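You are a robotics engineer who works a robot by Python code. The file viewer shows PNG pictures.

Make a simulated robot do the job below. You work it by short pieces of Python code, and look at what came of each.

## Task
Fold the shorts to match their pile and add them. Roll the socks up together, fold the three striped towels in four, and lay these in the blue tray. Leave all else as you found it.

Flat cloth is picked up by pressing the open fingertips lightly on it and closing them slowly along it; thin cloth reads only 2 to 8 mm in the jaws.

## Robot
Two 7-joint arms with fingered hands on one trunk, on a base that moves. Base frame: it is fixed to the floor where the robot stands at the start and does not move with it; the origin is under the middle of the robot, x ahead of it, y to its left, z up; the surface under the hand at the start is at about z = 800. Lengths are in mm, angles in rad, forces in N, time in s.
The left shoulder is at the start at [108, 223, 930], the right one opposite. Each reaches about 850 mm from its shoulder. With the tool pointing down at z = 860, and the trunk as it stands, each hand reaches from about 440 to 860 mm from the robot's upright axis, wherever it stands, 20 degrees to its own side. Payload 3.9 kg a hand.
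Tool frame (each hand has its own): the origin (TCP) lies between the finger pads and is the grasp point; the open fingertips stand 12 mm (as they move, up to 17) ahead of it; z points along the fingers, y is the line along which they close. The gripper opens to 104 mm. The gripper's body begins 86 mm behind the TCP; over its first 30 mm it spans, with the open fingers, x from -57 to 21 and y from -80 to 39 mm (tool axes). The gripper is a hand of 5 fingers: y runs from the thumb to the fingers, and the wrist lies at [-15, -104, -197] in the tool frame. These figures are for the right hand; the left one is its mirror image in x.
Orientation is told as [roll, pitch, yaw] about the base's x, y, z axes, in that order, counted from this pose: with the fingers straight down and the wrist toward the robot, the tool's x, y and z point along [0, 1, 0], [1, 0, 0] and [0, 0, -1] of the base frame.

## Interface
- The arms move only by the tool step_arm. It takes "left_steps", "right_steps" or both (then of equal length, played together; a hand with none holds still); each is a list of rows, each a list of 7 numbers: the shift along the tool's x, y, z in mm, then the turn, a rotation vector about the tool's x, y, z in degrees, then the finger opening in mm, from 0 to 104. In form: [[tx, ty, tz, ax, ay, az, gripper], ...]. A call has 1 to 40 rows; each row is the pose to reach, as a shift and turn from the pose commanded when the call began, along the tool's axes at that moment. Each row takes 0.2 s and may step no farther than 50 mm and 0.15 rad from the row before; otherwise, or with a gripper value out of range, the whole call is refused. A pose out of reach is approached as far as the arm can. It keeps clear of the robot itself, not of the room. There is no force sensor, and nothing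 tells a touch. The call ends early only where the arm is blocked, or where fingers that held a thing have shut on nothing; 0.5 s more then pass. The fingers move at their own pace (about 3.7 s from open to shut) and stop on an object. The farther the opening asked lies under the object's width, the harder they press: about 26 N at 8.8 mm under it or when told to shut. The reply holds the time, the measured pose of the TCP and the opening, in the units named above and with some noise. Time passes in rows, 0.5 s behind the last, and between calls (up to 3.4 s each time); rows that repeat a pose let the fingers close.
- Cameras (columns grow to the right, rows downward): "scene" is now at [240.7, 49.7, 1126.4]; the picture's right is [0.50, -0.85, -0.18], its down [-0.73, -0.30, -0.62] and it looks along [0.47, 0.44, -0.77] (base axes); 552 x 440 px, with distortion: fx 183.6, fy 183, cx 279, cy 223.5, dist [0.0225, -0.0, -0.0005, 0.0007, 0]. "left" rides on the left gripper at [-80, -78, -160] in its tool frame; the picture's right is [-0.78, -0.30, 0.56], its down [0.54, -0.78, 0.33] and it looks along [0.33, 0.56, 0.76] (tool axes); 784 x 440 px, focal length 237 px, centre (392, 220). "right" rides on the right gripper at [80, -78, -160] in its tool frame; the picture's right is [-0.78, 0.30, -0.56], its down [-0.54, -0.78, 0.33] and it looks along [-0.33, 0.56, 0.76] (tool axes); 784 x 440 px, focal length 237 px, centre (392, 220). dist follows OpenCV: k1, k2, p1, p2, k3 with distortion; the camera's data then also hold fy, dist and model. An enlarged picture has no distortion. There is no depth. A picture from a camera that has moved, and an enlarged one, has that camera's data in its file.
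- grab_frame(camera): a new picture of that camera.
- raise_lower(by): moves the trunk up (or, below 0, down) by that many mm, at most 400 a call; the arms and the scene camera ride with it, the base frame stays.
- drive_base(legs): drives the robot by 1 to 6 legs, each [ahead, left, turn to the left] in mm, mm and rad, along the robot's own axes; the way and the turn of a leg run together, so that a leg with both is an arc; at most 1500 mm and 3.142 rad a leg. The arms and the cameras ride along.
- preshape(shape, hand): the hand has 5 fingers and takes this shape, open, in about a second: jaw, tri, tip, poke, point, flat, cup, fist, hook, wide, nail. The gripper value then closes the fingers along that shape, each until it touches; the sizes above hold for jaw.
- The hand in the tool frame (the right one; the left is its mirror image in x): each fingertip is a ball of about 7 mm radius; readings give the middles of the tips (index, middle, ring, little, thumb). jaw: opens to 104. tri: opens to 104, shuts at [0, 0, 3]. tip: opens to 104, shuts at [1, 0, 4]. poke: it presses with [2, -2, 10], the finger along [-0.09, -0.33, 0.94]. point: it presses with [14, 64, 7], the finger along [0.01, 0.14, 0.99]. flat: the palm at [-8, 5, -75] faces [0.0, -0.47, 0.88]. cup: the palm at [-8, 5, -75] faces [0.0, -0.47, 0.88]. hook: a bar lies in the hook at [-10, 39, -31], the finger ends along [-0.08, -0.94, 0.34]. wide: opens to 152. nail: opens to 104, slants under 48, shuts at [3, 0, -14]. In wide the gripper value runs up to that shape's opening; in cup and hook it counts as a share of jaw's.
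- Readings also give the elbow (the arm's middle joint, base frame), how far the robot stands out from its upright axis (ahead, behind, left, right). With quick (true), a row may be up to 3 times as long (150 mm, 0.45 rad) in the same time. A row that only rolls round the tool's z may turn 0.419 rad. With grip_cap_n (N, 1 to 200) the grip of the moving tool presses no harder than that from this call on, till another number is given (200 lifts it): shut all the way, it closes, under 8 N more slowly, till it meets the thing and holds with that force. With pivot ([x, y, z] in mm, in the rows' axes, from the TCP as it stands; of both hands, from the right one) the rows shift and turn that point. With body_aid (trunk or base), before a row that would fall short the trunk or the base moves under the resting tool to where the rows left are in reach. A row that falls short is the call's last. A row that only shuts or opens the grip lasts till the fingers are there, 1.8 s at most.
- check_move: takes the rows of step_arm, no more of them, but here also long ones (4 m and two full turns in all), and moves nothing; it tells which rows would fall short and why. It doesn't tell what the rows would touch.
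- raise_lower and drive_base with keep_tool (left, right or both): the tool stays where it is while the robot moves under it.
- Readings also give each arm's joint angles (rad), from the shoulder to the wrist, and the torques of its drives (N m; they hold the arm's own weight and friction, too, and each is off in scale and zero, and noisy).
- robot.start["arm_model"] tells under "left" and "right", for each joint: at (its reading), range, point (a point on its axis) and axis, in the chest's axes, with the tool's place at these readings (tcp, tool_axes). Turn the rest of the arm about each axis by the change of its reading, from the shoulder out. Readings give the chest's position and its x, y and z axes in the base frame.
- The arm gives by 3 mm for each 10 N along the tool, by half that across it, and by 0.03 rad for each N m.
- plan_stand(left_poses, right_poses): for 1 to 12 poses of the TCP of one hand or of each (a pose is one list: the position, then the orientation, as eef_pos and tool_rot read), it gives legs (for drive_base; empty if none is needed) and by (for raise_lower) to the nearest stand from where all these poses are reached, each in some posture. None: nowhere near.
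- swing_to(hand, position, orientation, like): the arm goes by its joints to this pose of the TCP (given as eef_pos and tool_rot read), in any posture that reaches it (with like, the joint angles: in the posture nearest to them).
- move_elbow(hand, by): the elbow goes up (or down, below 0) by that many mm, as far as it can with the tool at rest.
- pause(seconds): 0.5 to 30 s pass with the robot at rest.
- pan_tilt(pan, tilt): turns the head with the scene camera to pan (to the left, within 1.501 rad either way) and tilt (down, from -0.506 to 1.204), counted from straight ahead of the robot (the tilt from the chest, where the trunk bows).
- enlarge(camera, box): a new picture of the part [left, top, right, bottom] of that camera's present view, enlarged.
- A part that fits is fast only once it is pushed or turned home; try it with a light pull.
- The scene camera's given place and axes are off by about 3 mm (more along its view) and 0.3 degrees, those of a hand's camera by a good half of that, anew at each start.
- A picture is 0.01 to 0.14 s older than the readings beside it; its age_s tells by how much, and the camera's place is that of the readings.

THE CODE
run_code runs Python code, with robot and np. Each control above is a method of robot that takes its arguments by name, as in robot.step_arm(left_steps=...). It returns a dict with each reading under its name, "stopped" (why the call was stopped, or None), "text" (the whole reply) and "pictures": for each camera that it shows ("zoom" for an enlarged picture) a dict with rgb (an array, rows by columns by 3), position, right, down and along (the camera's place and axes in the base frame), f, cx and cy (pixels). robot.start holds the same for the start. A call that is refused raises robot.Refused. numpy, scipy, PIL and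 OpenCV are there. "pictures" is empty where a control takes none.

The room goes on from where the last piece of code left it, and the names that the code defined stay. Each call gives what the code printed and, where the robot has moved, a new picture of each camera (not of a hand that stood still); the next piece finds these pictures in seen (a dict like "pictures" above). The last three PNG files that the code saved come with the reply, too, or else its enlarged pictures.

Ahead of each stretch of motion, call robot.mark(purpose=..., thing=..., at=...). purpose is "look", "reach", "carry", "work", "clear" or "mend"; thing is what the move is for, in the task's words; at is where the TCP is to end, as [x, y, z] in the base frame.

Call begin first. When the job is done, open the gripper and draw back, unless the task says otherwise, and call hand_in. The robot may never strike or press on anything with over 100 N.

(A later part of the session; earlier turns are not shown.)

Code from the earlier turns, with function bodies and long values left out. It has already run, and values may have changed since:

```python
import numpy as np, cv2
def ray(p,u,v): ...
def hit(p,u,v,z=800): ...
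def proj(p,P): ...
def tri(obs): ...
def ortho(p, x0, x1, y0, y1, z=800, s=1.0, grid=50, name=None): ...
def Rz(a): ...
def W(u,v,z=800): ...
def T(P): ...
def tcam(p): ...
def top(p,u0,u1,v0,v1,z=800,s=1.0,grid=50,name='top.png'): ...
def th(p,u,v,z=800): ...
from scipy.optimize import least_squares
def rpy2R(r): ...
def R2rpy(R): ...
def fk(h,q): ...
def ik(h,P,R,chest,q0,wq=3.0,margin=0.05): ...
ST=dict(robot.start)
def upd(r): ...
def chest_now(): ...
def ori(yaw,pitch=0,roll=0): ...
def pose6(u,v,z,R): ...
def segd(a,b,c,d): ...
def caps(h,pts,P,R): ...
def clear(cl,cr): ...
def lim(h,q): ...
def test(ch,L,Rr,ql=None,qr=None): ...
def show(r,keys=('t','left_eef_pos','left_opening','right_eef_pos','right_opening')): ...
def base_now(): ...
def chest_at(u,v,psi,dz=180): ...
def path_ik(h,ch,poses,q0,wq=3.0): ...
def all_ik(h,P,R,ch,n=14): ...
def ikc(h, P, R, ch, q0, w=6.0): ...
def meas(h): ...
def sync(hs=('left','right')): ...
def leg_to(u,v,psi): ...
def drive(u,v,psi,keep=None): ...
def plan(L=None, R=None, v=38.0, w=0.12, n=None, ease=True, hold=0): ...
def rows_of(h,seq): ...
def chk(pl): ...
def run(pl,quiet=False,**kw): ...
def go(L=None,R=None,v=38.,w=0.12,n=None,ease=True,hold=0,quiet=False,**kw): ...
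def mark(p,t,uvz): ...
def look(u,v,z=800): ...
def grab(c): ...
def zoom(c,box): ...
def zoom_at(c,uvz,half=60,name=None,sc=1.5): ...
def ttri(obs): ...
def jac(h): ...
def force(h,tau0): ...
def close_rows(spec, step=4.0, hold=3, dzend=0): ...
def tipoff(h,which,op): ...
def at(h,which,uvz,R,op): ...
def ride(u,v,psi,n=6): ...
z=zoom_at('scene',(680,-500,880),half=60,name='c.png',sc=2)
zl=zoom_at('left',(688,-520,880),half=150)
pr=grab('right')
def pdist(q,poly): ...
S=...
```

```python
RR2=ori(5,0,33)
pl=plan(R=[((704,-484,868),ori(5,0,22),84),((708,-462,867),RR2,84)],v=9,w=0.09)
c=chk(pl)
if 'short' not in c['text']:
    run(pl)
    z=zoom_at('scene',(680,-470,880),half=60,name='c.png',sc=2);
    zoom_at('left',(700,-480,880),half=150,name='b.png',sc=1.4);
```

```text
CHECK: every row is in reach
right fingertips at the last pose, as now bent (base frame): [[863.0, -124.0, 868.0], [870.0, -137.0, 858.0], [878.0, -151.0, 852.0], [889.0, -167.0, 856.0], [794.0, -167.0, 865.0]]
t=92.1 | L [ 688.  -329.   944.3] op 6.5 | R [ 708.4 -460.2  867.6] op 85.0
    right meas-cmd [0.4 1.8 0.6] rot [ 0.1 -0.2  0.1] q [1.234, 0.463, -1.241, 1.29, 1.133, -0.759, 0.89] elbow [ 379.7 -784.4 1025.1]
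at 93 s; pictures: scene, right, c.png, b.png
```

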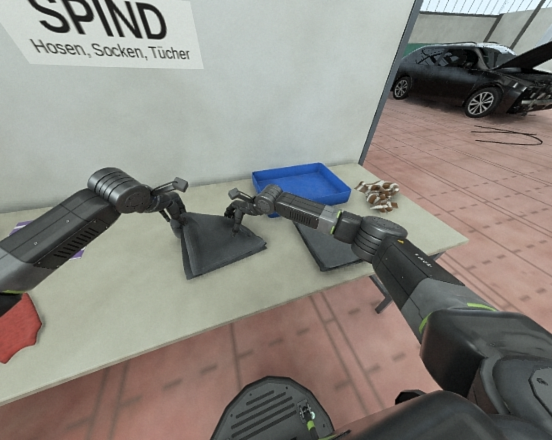

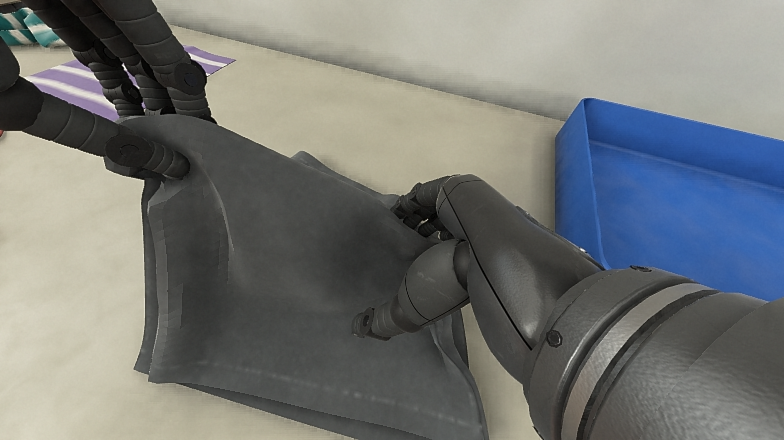

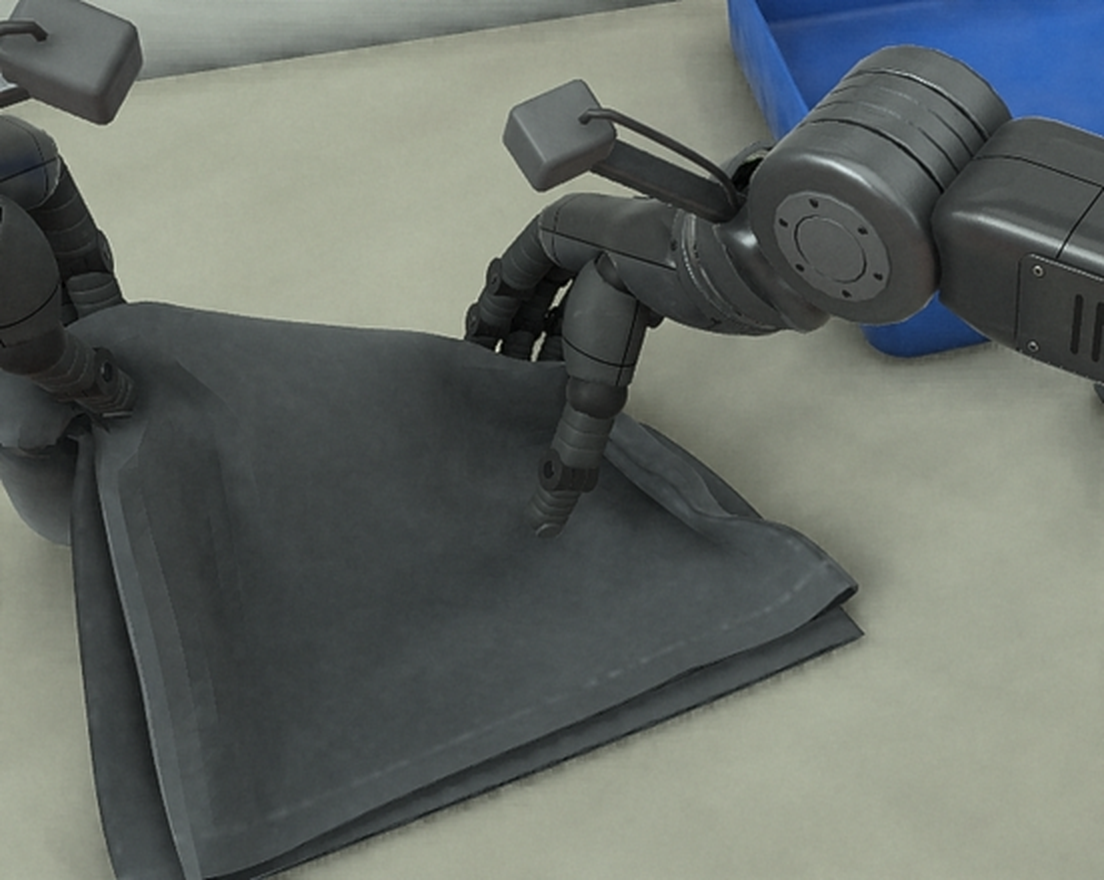

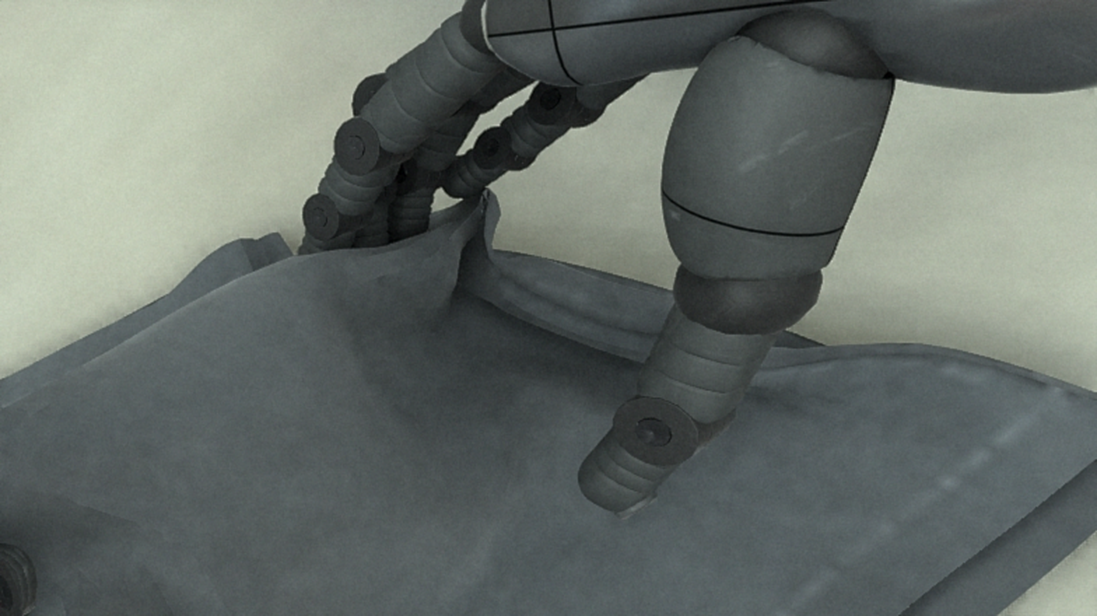

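```python
zl=zoom_at('left',(700,-480,880),half=150); pr=grab('right')
S=[(z,np.array([(130,302),(200,312),(300,326),(430,334),(470,345),(510,360),(565,365)])/2),(pr,[(210,122),(260,146),(320,172),(370,194),(400,220),(430,242)]),
   (zl,np.array([(0,405),(130,333),(200,293),(290,257),(390,244),(430,220),(487,188)])/1.4)]
for V in(-380,-410,-440,-455,-470,-490):
    f=lambda x:[pdist(proj(p,W(x[0],V,x[1]))[0],pl_)/p['f']*300 for p,pl_ in S]
    s=least_squares(f,[715,900]); print(V,s.x,s.fun)
zoom_at('right',(730,-460,880),half=120,name='a.png',sc=1.4);
```

```text
-380 [739.3 916.8] [0.8 1.7 1.9]
-410 [752.1 895.8] [0.6 1.6 1.8]
-440 [741.9 898.2] [1.6 0.4 1.1]
-455 [742.5 886.2] [1.5 0.4 1. ]
-470 [750.6 865.2] [0.  0.9 1.1]
-490 [759.4 846.1] [3.7 6.6 3.2]
at 93 s; pictures: a.png
```

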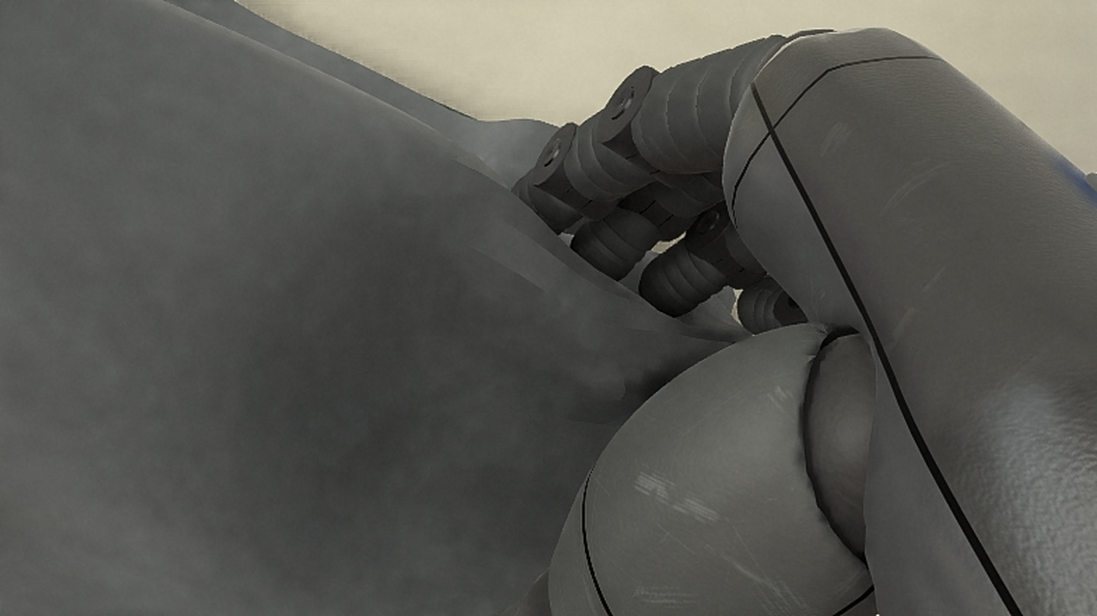

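```python
mark('mend','shorts',(690,-520,1020))
pl=plan(L=[((688,-332,985),),((680,-332,1100),)],R=[((712,-505,925),ori(5,0,38),84),((685,-560,1050),ori(5,0,50),84)],v=20,w=0.09)
c=chk(pl)
if 'short' not in c['text']:
    run(pl)
    z=zoom_at('scene',(680,-420,980),half=90,name='c.png',sc=2);
```

```text
CHECK: every row is in reach
left fingertips at the last pose, as now bent (base frame): [[767.0, -39.0, 1096.0], [760.0, -27.0, 1095.0], [751.0, -12.0, 1095.0], [747.0, 4.0, 1105.0], [751.0, -44.0, 1099.0]]
right fingertips at the last pose, as now bent (base frame): [[887.0, -220.0, 1053.0], [893.0, -229.0, 1040.0], [900.0, -241.0, 1029.0], [908.0, -260.0, 1028.0], [802.0, -270.0, 1049.0]]
t=96.5 | L [ 679.6 -329.6 1099.9] op 6.5 | R [ 684.8 -557.6 1050.7] op 85.0
    left meas-cmd [-0.4  2.4 -0.1] rot [-0.   0.1 -0.1] q [1.618, 0.48, -1.031, 1.447, 1.079, -1.515, 0.803] elbow [ 398.8  -73.3 1142. ]
    right meas-cmd [-0.2  2.4  0.7] rot [ 0.1 -0.1 -0.1] q [1.342, 0.763, -1.0, 1.454, 1.623, -0.908, 0.747] elbow [ 340.9 -869.  1076. ]
at 98 s; pictures: scene, right, left, c.png
```

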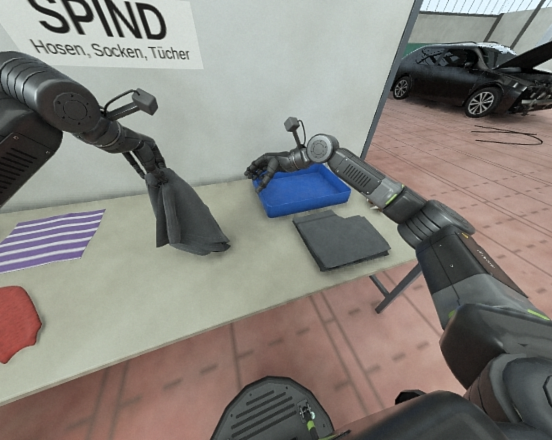

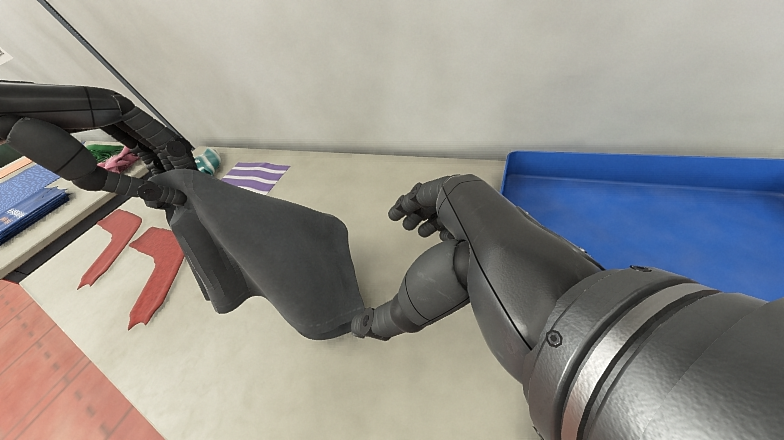

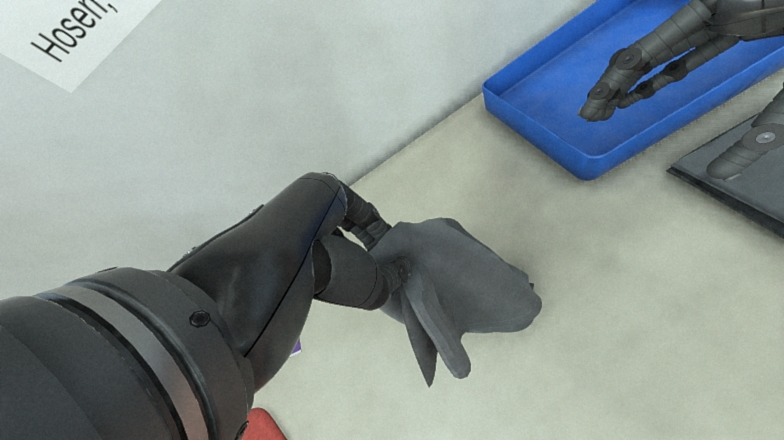

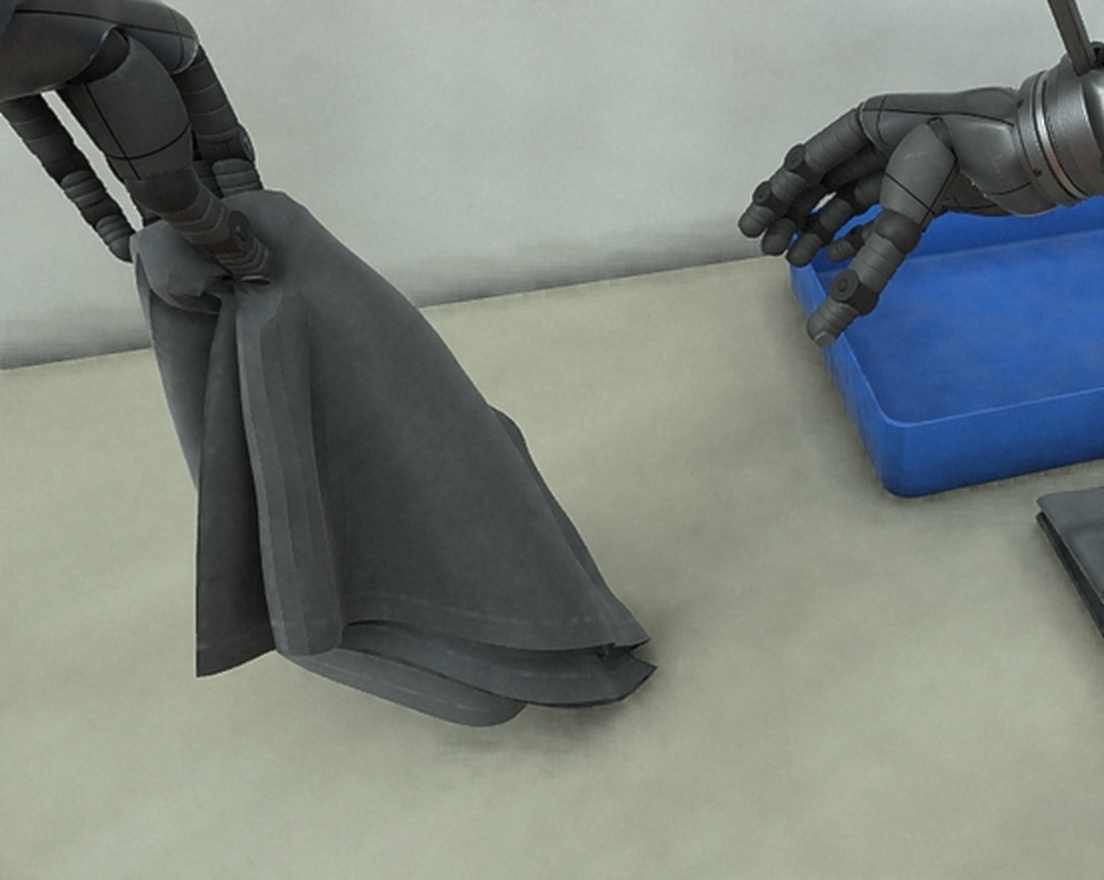

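```python
Pq=dict(seen)
print('crest end',ttri([(Pq['right'],343,221),(z,256,208.5),(Pq['left'],453,219)]))
print('hem corner',ttri([(Pq['right'],366,312),(z,325,321)]))
S=[(z,np.array([(290,197),(330,232),(400,293),(430,322),(490,405),(515,420)])/2),(Pq['right'],[(190,170),(230,185),(280,200),(325,213),(340,218)])]
for zz in(1090,1050,1010,980,950,920):
    f=lambda x:[pdist(proj(p,W(x[0],x[1],zz))[0],pl_)/p['f']*300 for p,pl_ in S]
    s=least_squares(f,[700,-420]); print(zz,s.x,s.fun)
zoom_at('right',(690,-420,960),half=140,name='a.png',sc=1.4);
zoom_at('left',(690,-420,960),half=140,name='b.png',sc=1.4);
```

```text
crest end (array([ 787. , -395.6,  929.7]), array([6.8, 4.3, 2.9]))
hem corner (array([ 691.1, -444.3,  806.3]), array([2.3, 2.3]))
1090 [ 712.3 -354.6] [0. 0.]
1050 [ 733.1 -366.9] [0. 0.]
1010 [ 755.1 -375.5] [0. 0.]
980 [ 772.  -378.5] [0. 0.]
950 [ 788.4 -381.7] [0. 0.]
920 [ 805.5 -376. ] [3.5 2.5]
at 98 s; pictures: a.png, b.png
```

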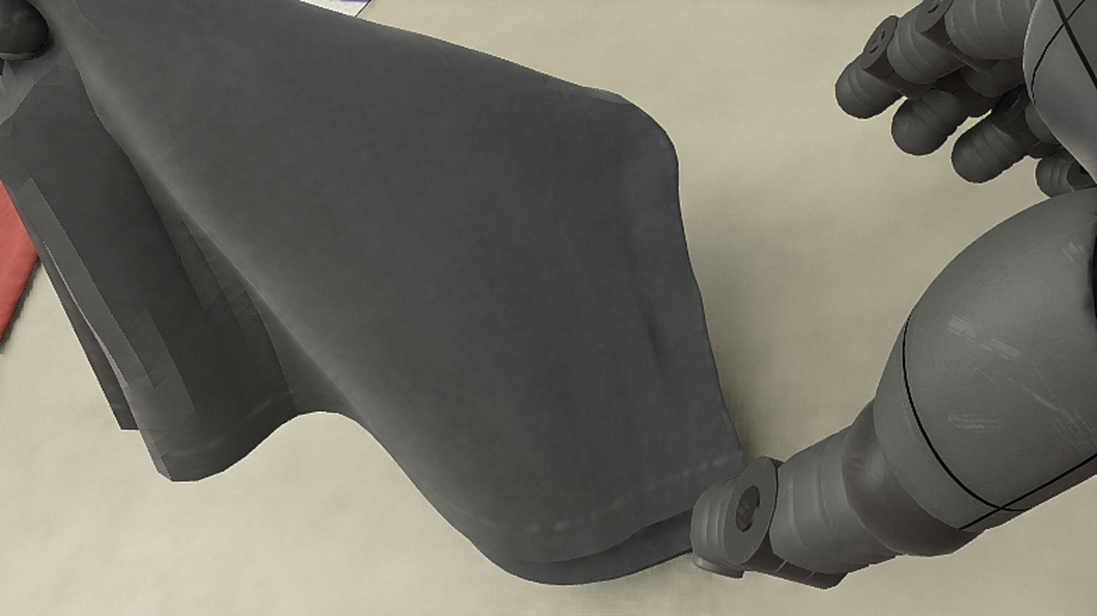

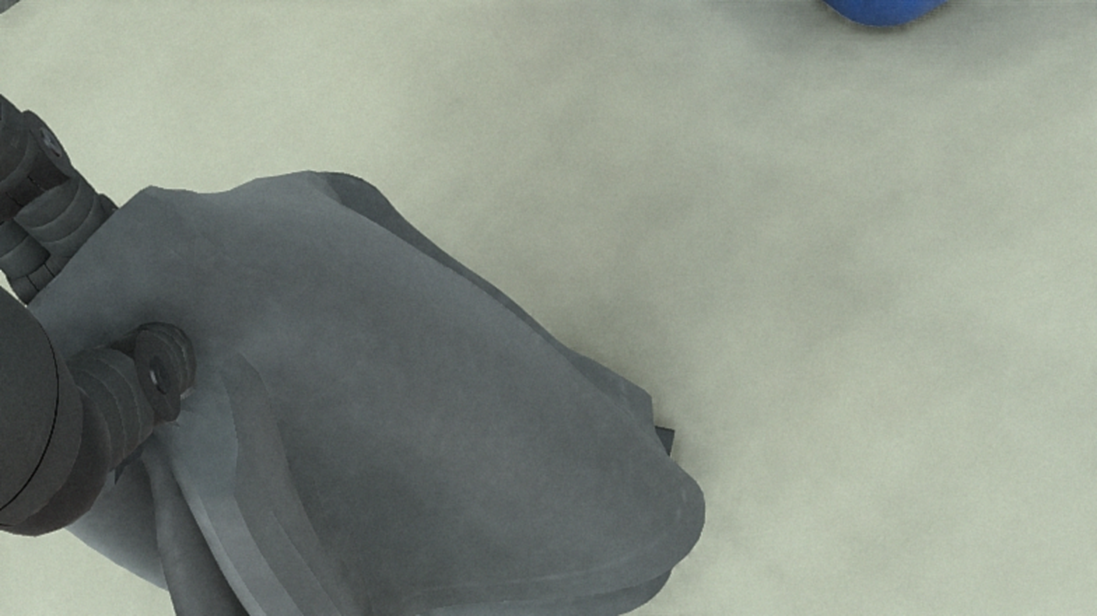

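```python
mark('mend','shorts',(660,-400,980))
pl=plan(L=[((655,-335,1125),ori(-65,1.7,-9))],R=[((660,-540,1030),ori(0,0,62),80)],v=20,w=0.09)
c=chk(pl)
if 'short' not in c['text']:
    run(pl)
    z=zoom_at('scene',(660,-420,1000),half=90,name='c.png',sc=2);
```

```text
CHECK: every row is in reach
left fingertips at the last pose, as now bent (base frame): [[740.0, -63.0, 1121.0], [746.0, -52.0, 1120.0], [755.0, -36.0, 1120.0], [767.0, -24.0, 1130.0], [727.0, -52.0, 1124.0]]
right fingertips at the last pose, as now bent (base frame): [[859.0, -215.0, 1034.0], [862.0, -222.0, 1019.0], [868.0, -233.0, 1006.0], [874.0, -252.0, 1001.0], [769.0, -257.0, 1029.0]]
t=102.0 | L [ 654.4 -332.4 1124.6] op 6.3 | R [ 659.9 -537.7 1030.7] op 80.6
    left meas-cmd [-0.6  2.6 -0.4] rot [ 0.1 -0.1  0.1] q [1.651, 0.367, -0.86, 0.991, 1.628, -1.639, -0.419] elbow [ 412.1 -106.  1155. ]
    right meas-cmd [-0.1  2.3  0.7] rot [-0.1 -0.2  0.2] q [1.168, 0.836, -0.97, 1.644, 1.56, -0.661, 0.951] elbow [ 311.6 -887.1 1043. ]
at 103 s; pictures: scene, right, left, c.png
```

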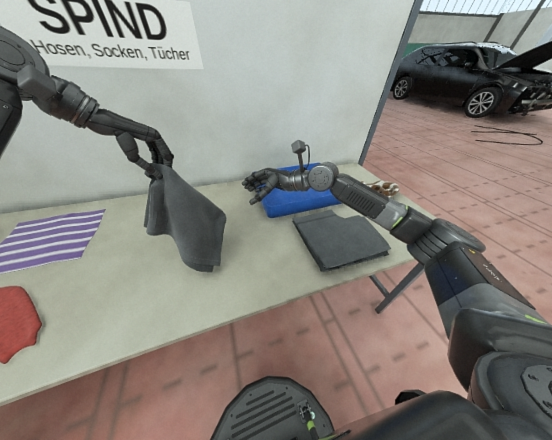

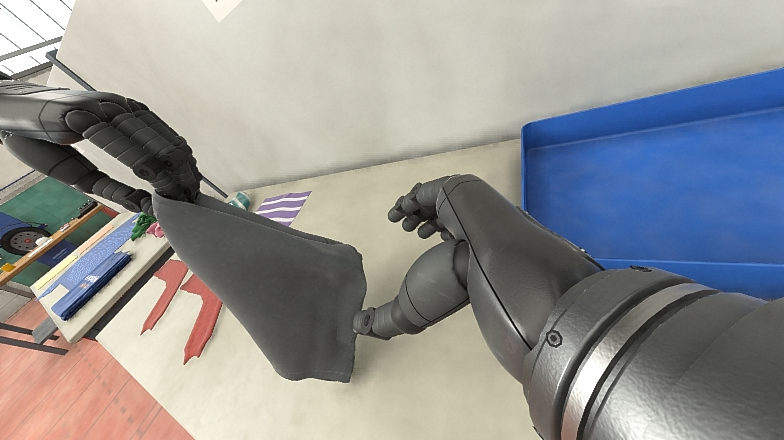

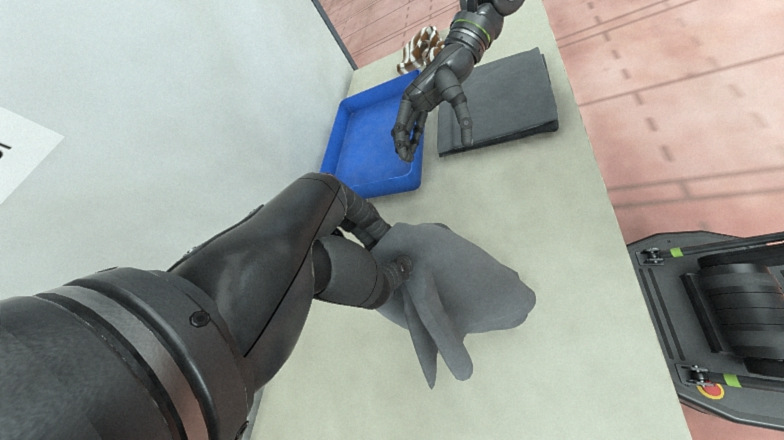

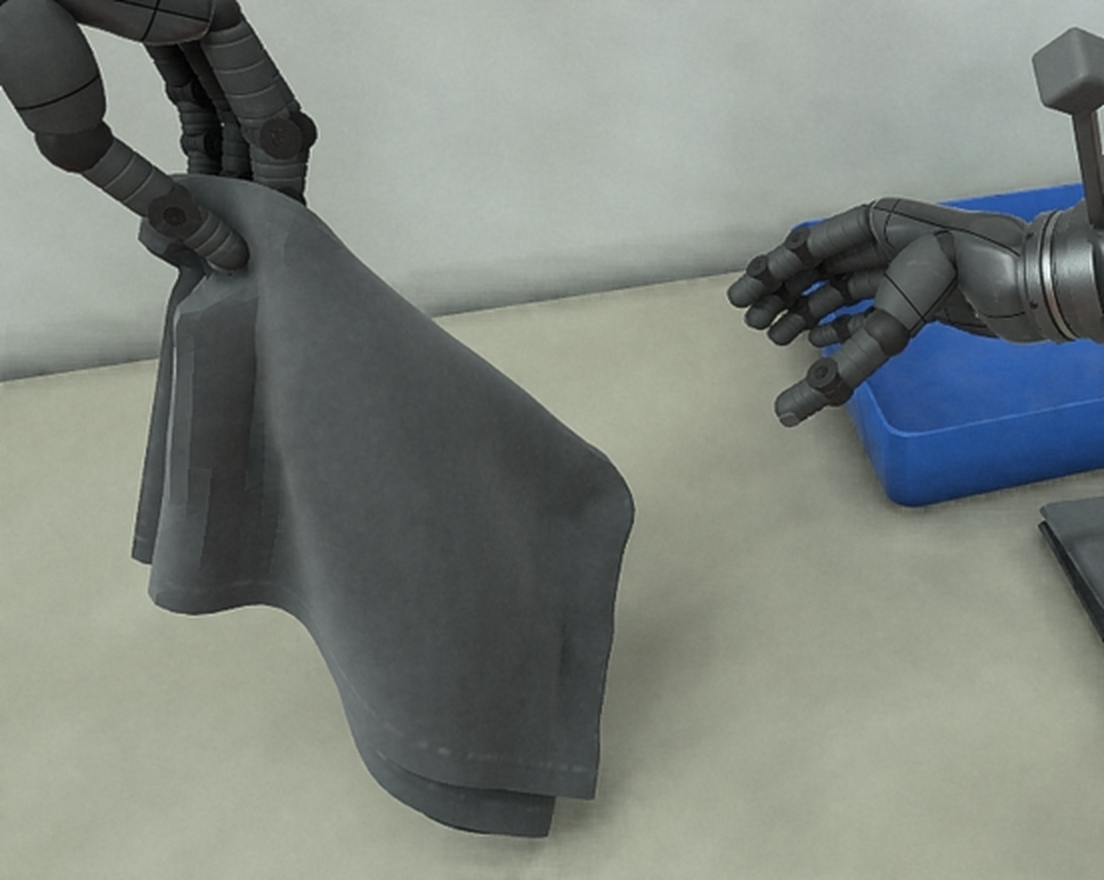

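```python
Pq=dict(seen)
zr=zoom_at('right',(670,-430,960),half=110,name='a.png',sc=1.4);
zl=zoom_at('left',(670,-430,960),half=110,name='b.png',sc=1.4);
print('crest end',ttri([(Pq['right'],357,249),(z,312,238),(Pq['left'],440,224)]))
print('hem corner',ttri([(Pq['right'],349,381),(z,297,399)]))
S=[(z,np.array([(310,208),(350,250),(430,315),(520,388),(600,450),(625,478)])/2),(Pq['right'],[(195,195),(240,208),(290,226),(350,245),(360,252)])]
for zz in(1100,1050,1010,980,960):
    f=lambda x:[pdist(proj(p,W(x[0],x[1],zz))[0],pl_)/p['f']*300 for p,pl_ in S]
    s=least_squares(f,[670,-420]); print(zz,s.x,s.fun)
```

```text
crest end (array([ 684.1, -449.4,  966. ]), array([25.7, 10.3, 16.9]))
hem corner (array([ 573.2, -399.4,  828. ]), array([0.9, 0.9]))
1100 [ 680.5 -366.1] [0. 0.]
1050 [ 693.8 -390. ] [0. 0.]
1010 [ 705.3 -408.7] [0. 0.]
980 [ 714.1 -423.4] [0. 0.]
960 [ 714.2 -436.2] [0. 0.]
at 103 s; pictures: a.png, b.png
```

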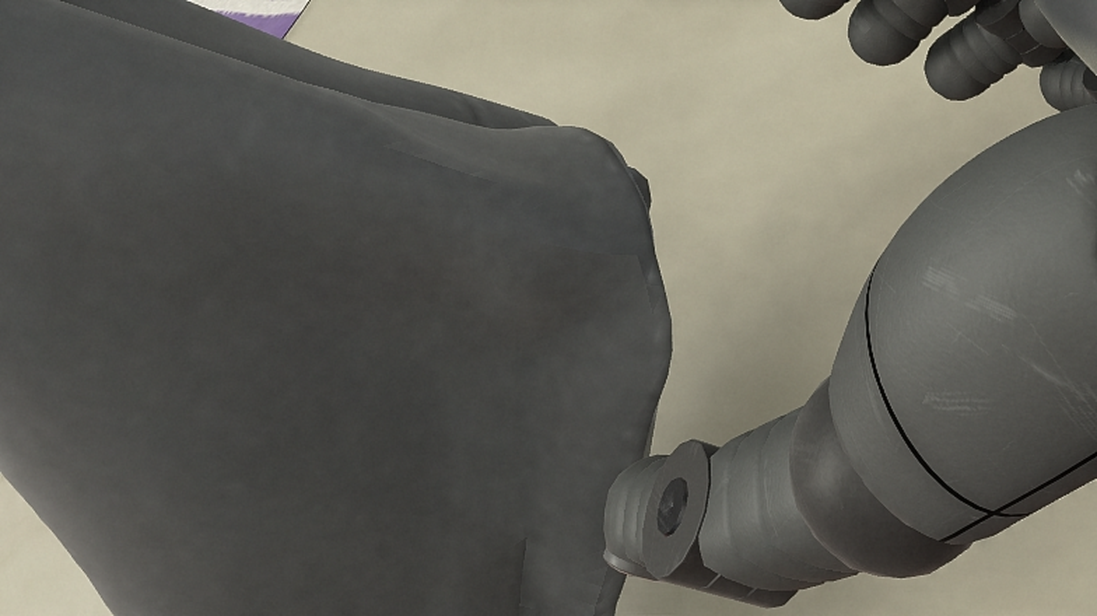

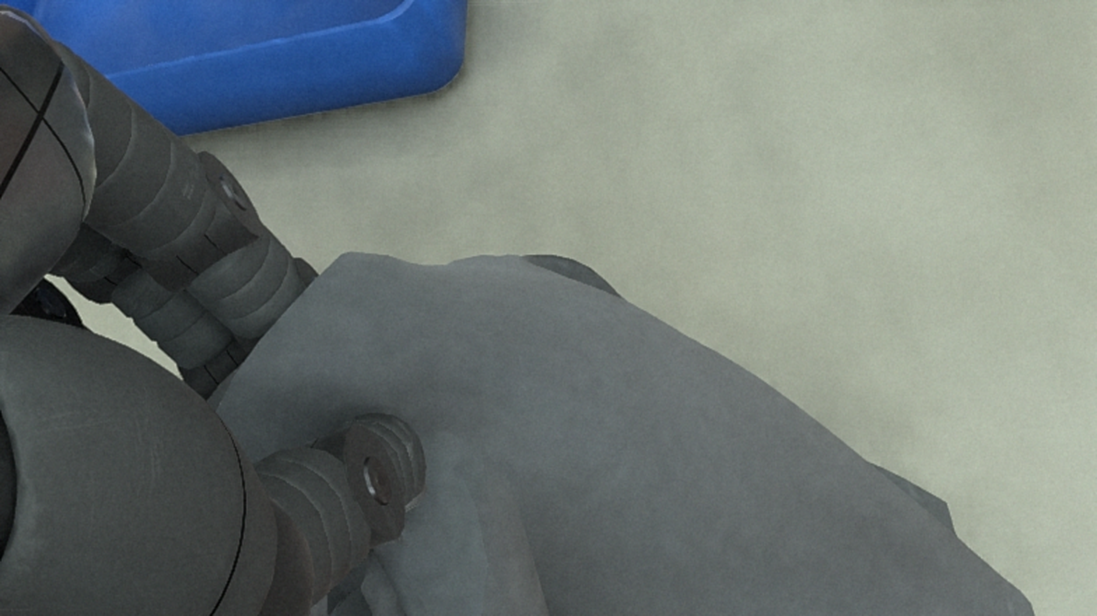

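```python
zs=zoom_at('scene',(680,-440,950),half=40,name='c.png',sc=2)
def epi(pa,uv,pb,polyb,z0=800,z1=1150):
    o,d=ray(pa,*uv); best=[]
    for t in np.arange(100,900,1.):
        P=o+d*t; best.append((pdist(proj(pb,P)[0],polyb),t))
    best=np.array(best); i=[k for k in range(1,len(best)-1) if best[k,0]<best[k-1,0] and best[k,0]<=best[k+1,0] and best[k,0]<3]
    return [(T(o+d*best[k,1]).round(),proj(pb,o+d*best[k,1])[0].round()) for k in i]
edgeS=np.array([(520,388),(600,450),(625,478),(634,510),(622,560),(610,640),(600,720),(595,797)])/2
for uv in[(575,126),(615,150),(645,215),(668,310),(668,365),(650,440),(615,600)]:
    print(uv,epi(zr,np.array(uv)/1.4,z,edgeS))
```

```text
(575, 126) [(array([ 716., -425.,  976.]), array([280., 209.]))]
(615, 150) [(array([ 715., -432.,  965.]), array([288., 216.]))]
(645, 215) [(array([ 700., -444.,  957.]), array([302., 228.]))]
(668, 310) [(array([ 680., -453.,  945.]), array([315., 246.]))]
(668, 365) [(array([ 670., -451.,  934.]), array([316., 260.]))]
(650, 440) [(array([ 656., -441.,  916.]), array([311., 282.]))]
(615, 600) [(array([ 621., -424.,  883.]), array([304., 328.]))]
at 103 s; pictures: c.png
```

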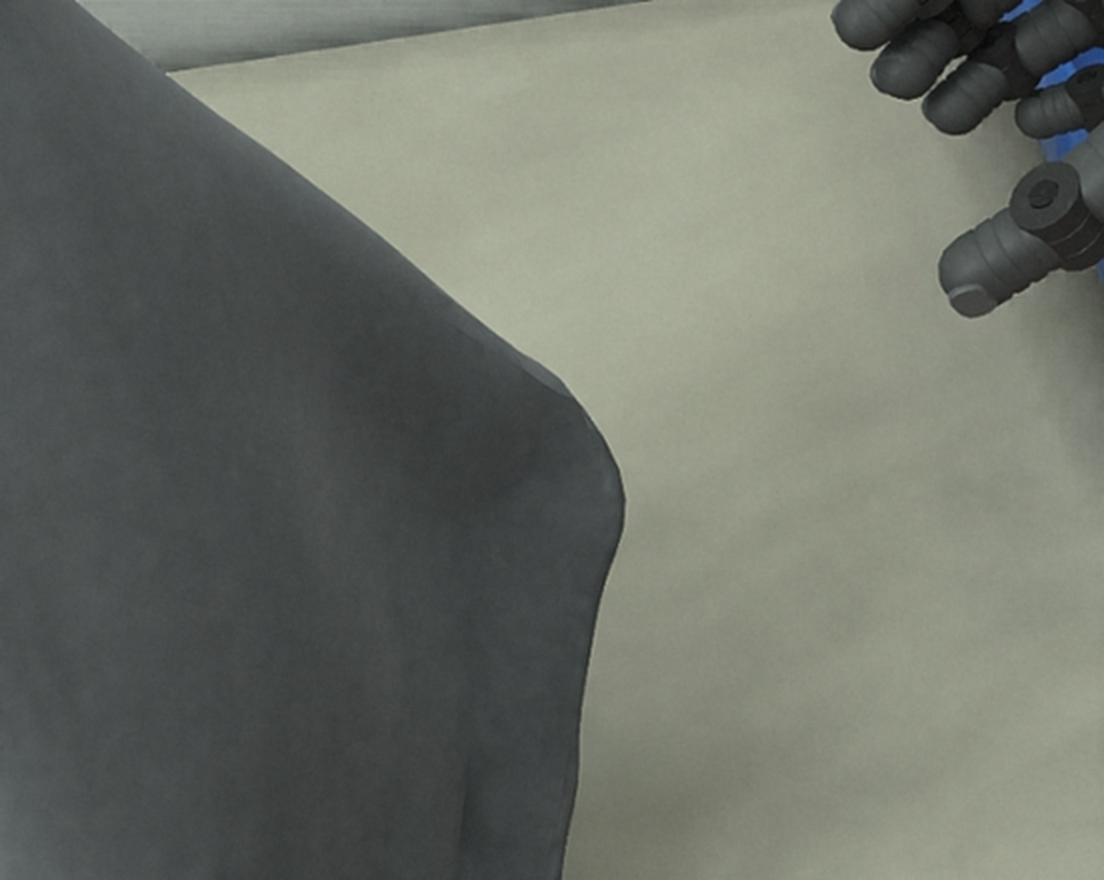

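```python
RG=ori(35,0,62); G=np.array([678,-393,985.]); zt=T(RG[:,2])
mark('mend','shorts',G)
pl=plan(R=[(tuple(G-85*zt),RG,104),(tuple(G),RG,104)],v=18,w=0.1)
c=chk(pl)
if 'short' not in c['text']:
    run(pl)
    z=zoom_at('scene',(670,-400,1000),half=70,name='c.png',sc=2);
    zl=zoom_at('left',(670,-400,980),half=130,name='b.png',sc=1.4);
```

```text
CHECK: right hand would fall short: row 8, 9 (row 8: the arm is stretched; short by 6.0 mm and 0.035 rad; another posture of the arm reaches the last pose; with body_aid the robot looks for a place from which the rows are in reach)
right fingertips at the last pose, as now bent (base frame): [[796.0, -54.0, 989.0], [803.0, -58.0, 974.0], [813.0, -64.0, 961.0], [831.0, -74.0, 955.0], [748.0, -136.0, 984.0]]
at 103 s; pictures: scene
```

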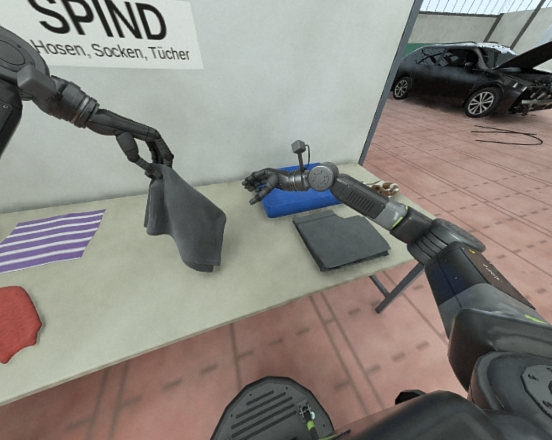

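```python
G=np.array([628,-393,985.])
mark('mend','shorts',G)
pl=plan(L=[((605,-335,1125),),((605,-335,1125),)],R=[(tuple(G-90*zt),RG,104),(tuple(G),RG,104)],v=15,w=0.1)
c=chk(pl)
if 'short' not in c['text']:
    run(pl)
    z=zoom_at('scene',(620,-400,1000),half=70,name='c.png',sc=2);
    zl=zoom_at('left',(620,-400,980),half=130,name='b.png',sc=1.4);
```

```text
CHECK: every row is in reach
left fingertips at the last pose, as now bent (base frame): [[694.0, -83.0, 1121.0], [699.0, -71.0, 1120.0], [708.0, -55.0, 1120.0], [721.0, -44.0, 1130.0], [680.0, -72.0, 1124.0]]
right fingertips at the last pose, as now bent (base frame): [[750.0, -73.0, 989.0], [757.0, -77.0, 974.0], [767.0, -83.0, 961.0], [785.0, -93.0, 955.0], [702.0, -156.0, 984.0]]
t=106.7 | L [ 604.5 -332.5 1124.6] op 6.3 | R [ 627.9 -390.   985.6] op 98.9
    left meas-cmd [-0.5  2.5 -0.4] rot [-0.  -0.1  0.1] q [1.592, 0.485, -0.852, 1.3, 1.679, -1.623, -0.237] elbow [ 398.1  -69.7 1137. ]
    right meas-cmd [-0.1  3.   0.6] rot [ 0.  -0.2  0. ] q [1.192, 0.349, -0.934, 1.15, 1.948, -1.049, 0.209] elbow [ 387.8 -752.1 1013. ]
at 107 s; pictures: scene, right, left, c.png, b.png
```

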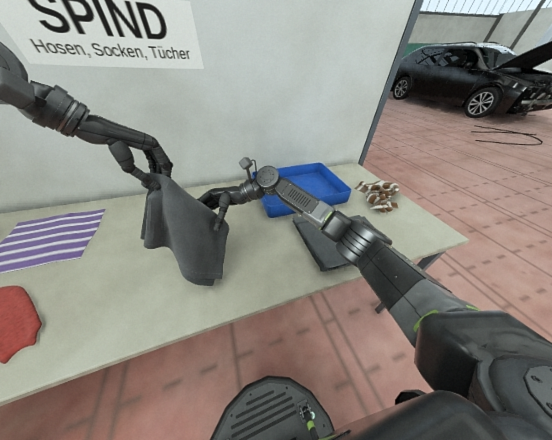

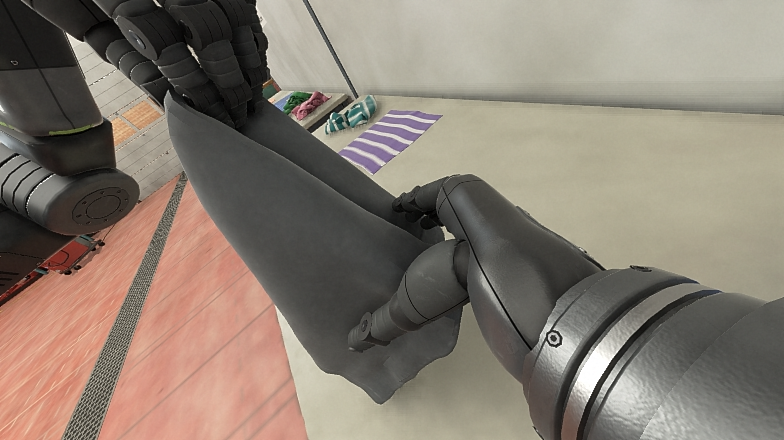

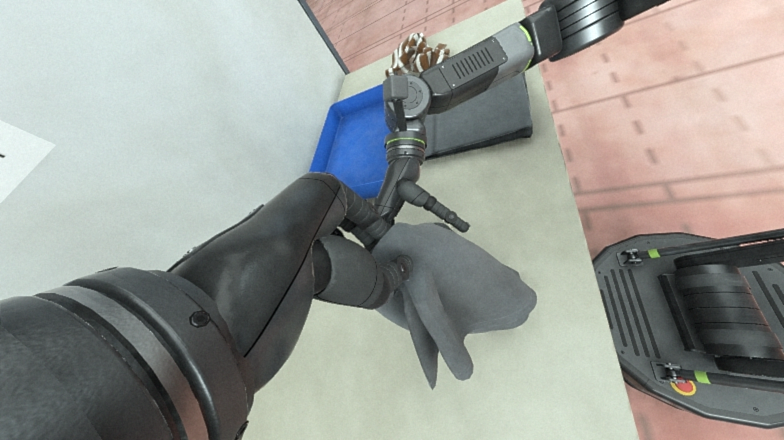

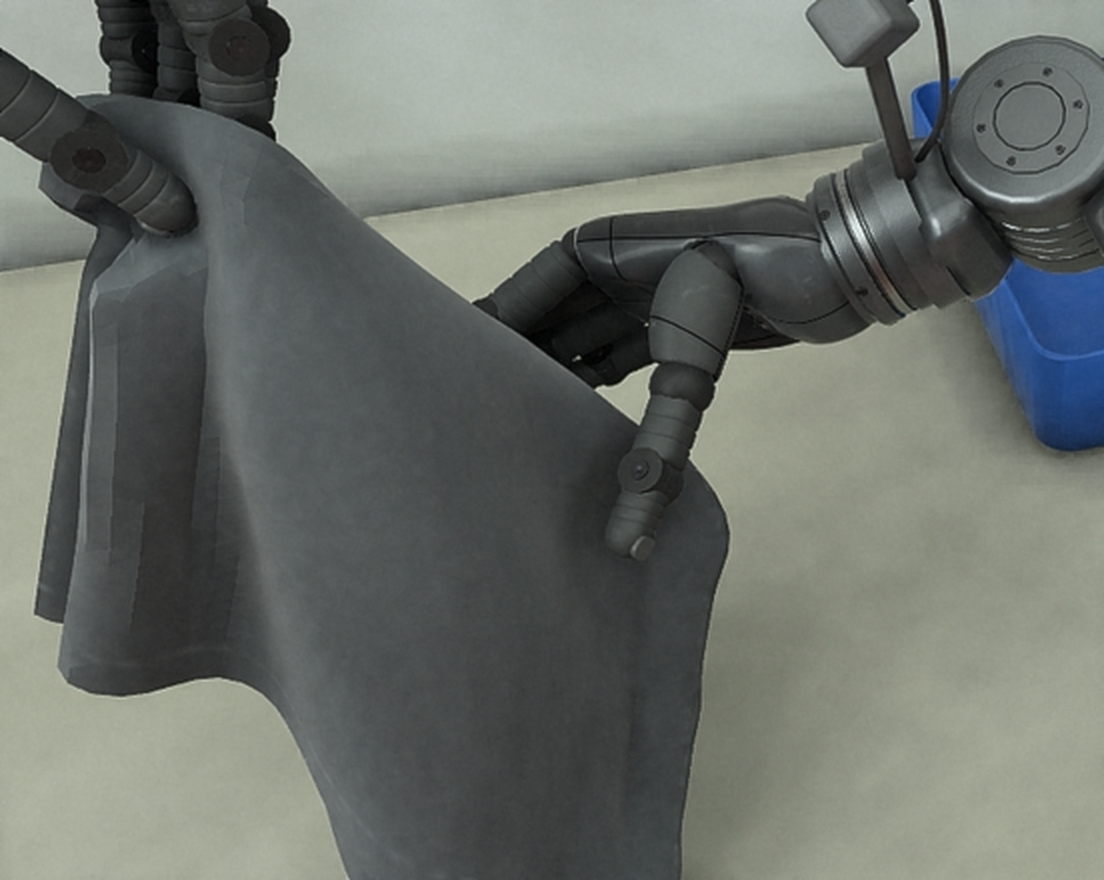

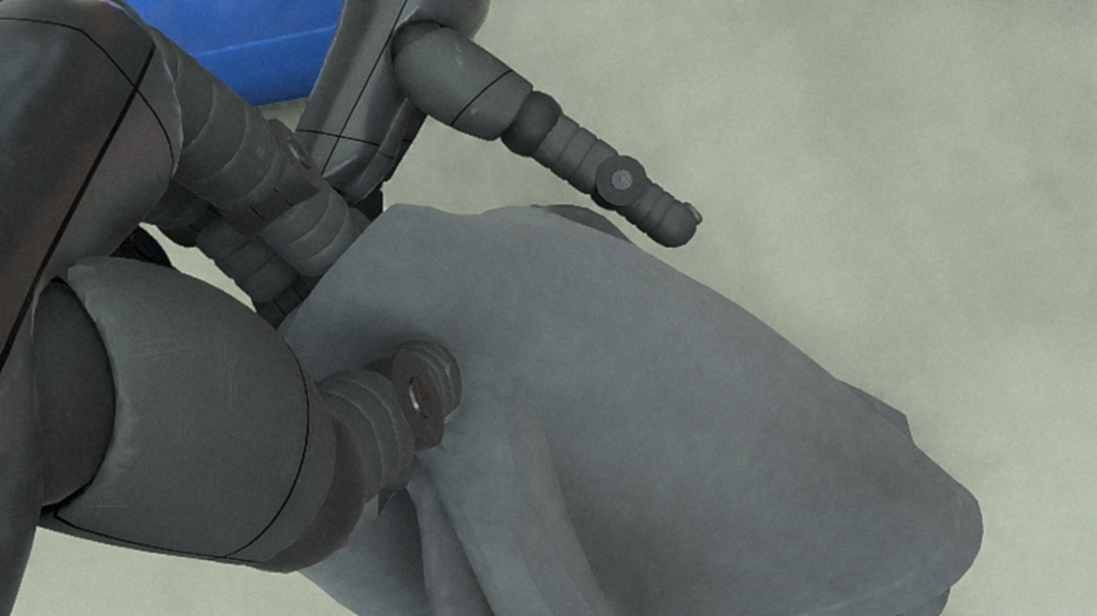

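```python
run(close_rows({'right':(tuple(G),tuple(G+5*zt),RG)},step=6,hold=4))
print(ST['right_fingertips'])
z=zoom_at('scene',(620,-400,1000),half=70,name='c.png',sc=2);
```

```text
t=113.9 | L [ 604.6 -332.3 1124.5] op 6.3 | R [ 625.4 -386.7  983.4] op 11.5
    right meas-cmd [-0.1  2.7  0.7] rot [ 0.  -0.2  0. ] q [1.185, 0.347, -0.935, 1.161, 1.941, -1.04, 0.215] elbow [ 386.9 -751.7 1011. ]
[[4.5, 15.3, 4.4], [-9.9, 13.0, 2.1], [-27.5, 11.5, 0.2], [-42.7, 11.2, -12.1], [1.0, -3.6, 0.8]]
at 114 s; pictures: scene, right, c.png
```

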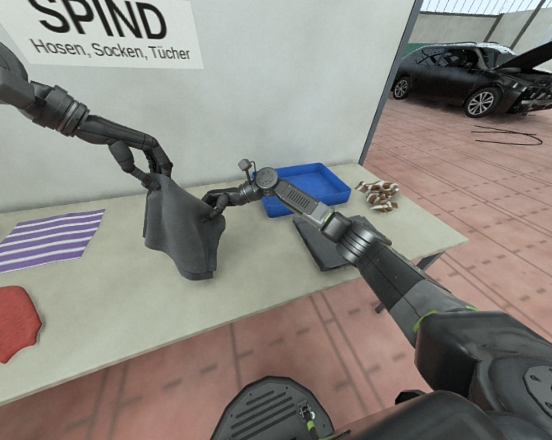

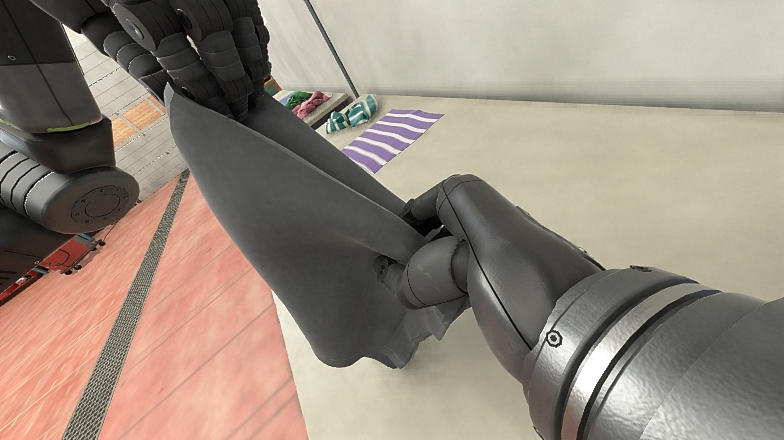

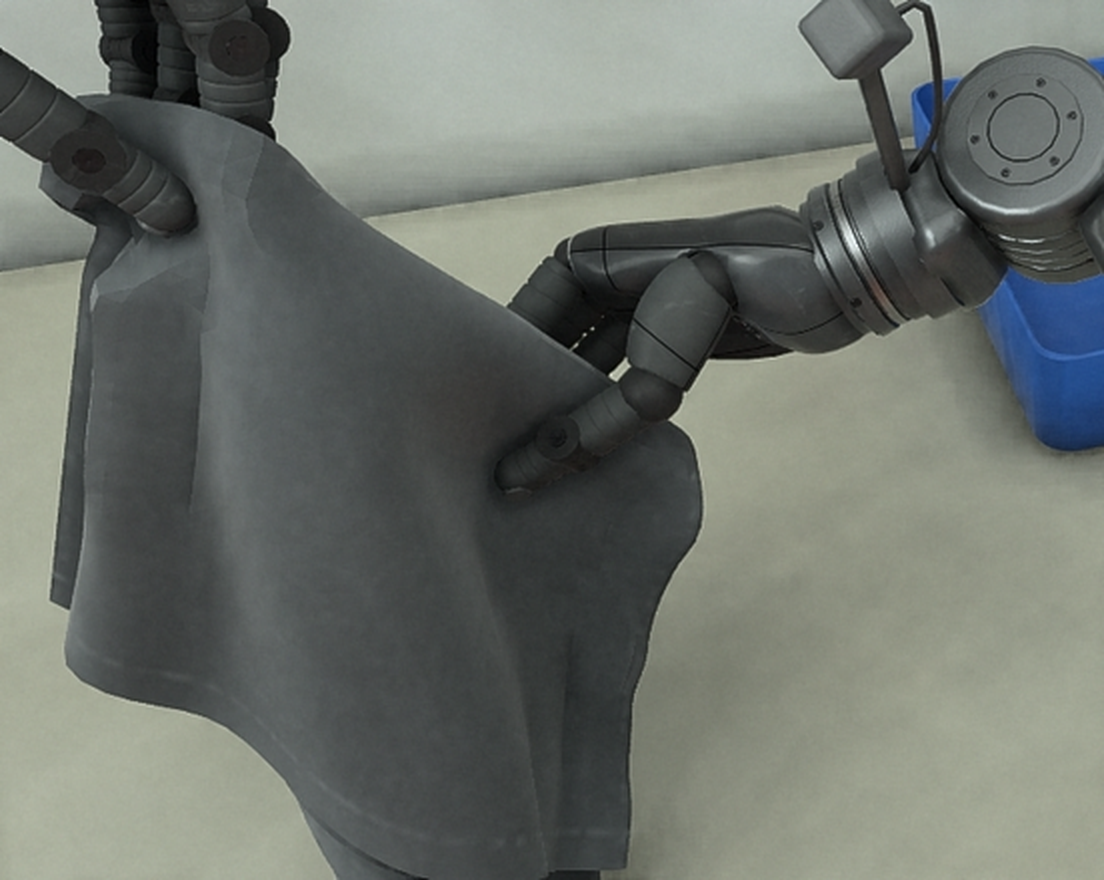

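```python
RL=ori(-5,0,-10); RR=ori(5,0,13)
mark('carry','shorts',(620,-497,1095))
pl=plan(L=[((610,-338,1120),ori(-35,0,-10)),((620,-345,1110),RL)],R=[((628,-452,1022),ori(20,0,40)),((620,-499,1095),RR)],v=16,w=0.1)
print([round(float(np.linalg.norm(a[0]-b[0]))) for a,b in zip(pl['left'],pl['right'])])
c=chk(pl)
if 'short' not in c['text']:
    run(pl)
    z=zoom_at('scene',(620,-420,1000),half=90,name='c.png',sc=2);
```

```text
[154, 154, 153, 153, 152, 152, 151, 151, 151, 150, 151, 152, 154, 155]
CHECK: every row is in reach
left fingertips at the last pose, as now bent (base frame): [[717.0, -74.0, 1106.0], [709.0, -63.0, 1105.0], [700.0, -48.0, 1105.0], [697.0, -31.0, 1114.0], [701.0, -81.0, 1109.0]]
right fingertips at the last pose, as now bent (base frame): [[774.0, -205.0, 1093.0], [779.0, -219.0, 1090.0], [786.0, -236.0, 1089.0], [794.0, -252.0, 1098.0], [759.0, -218.0, 1096.0]]
t=118.0 | L [ 619.  -342.9 1110. ] op 4.4 | R [ 619.3 -496.1 1095.5] op 11.5
    left meas-cmd [-1.   2.1  0. ] rot [-0.1 -0.  -0.2] q [1.634, 0.536, -1.028, 1.665, 1.148, -1.611, 0.97] elbow [ 390.5  -56.8 1147. ]
    right meas-cmd [-0.7  2.9  0.5] rot [-0.3 -0.  -0.1] q [1.763, 0.562, -1.272, 1.672, 1.257, -1.415, 1.093] elbow [ 383.9 -813.3 1180. ]
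at 119 s; pictures: scene, right, left, c.png
```

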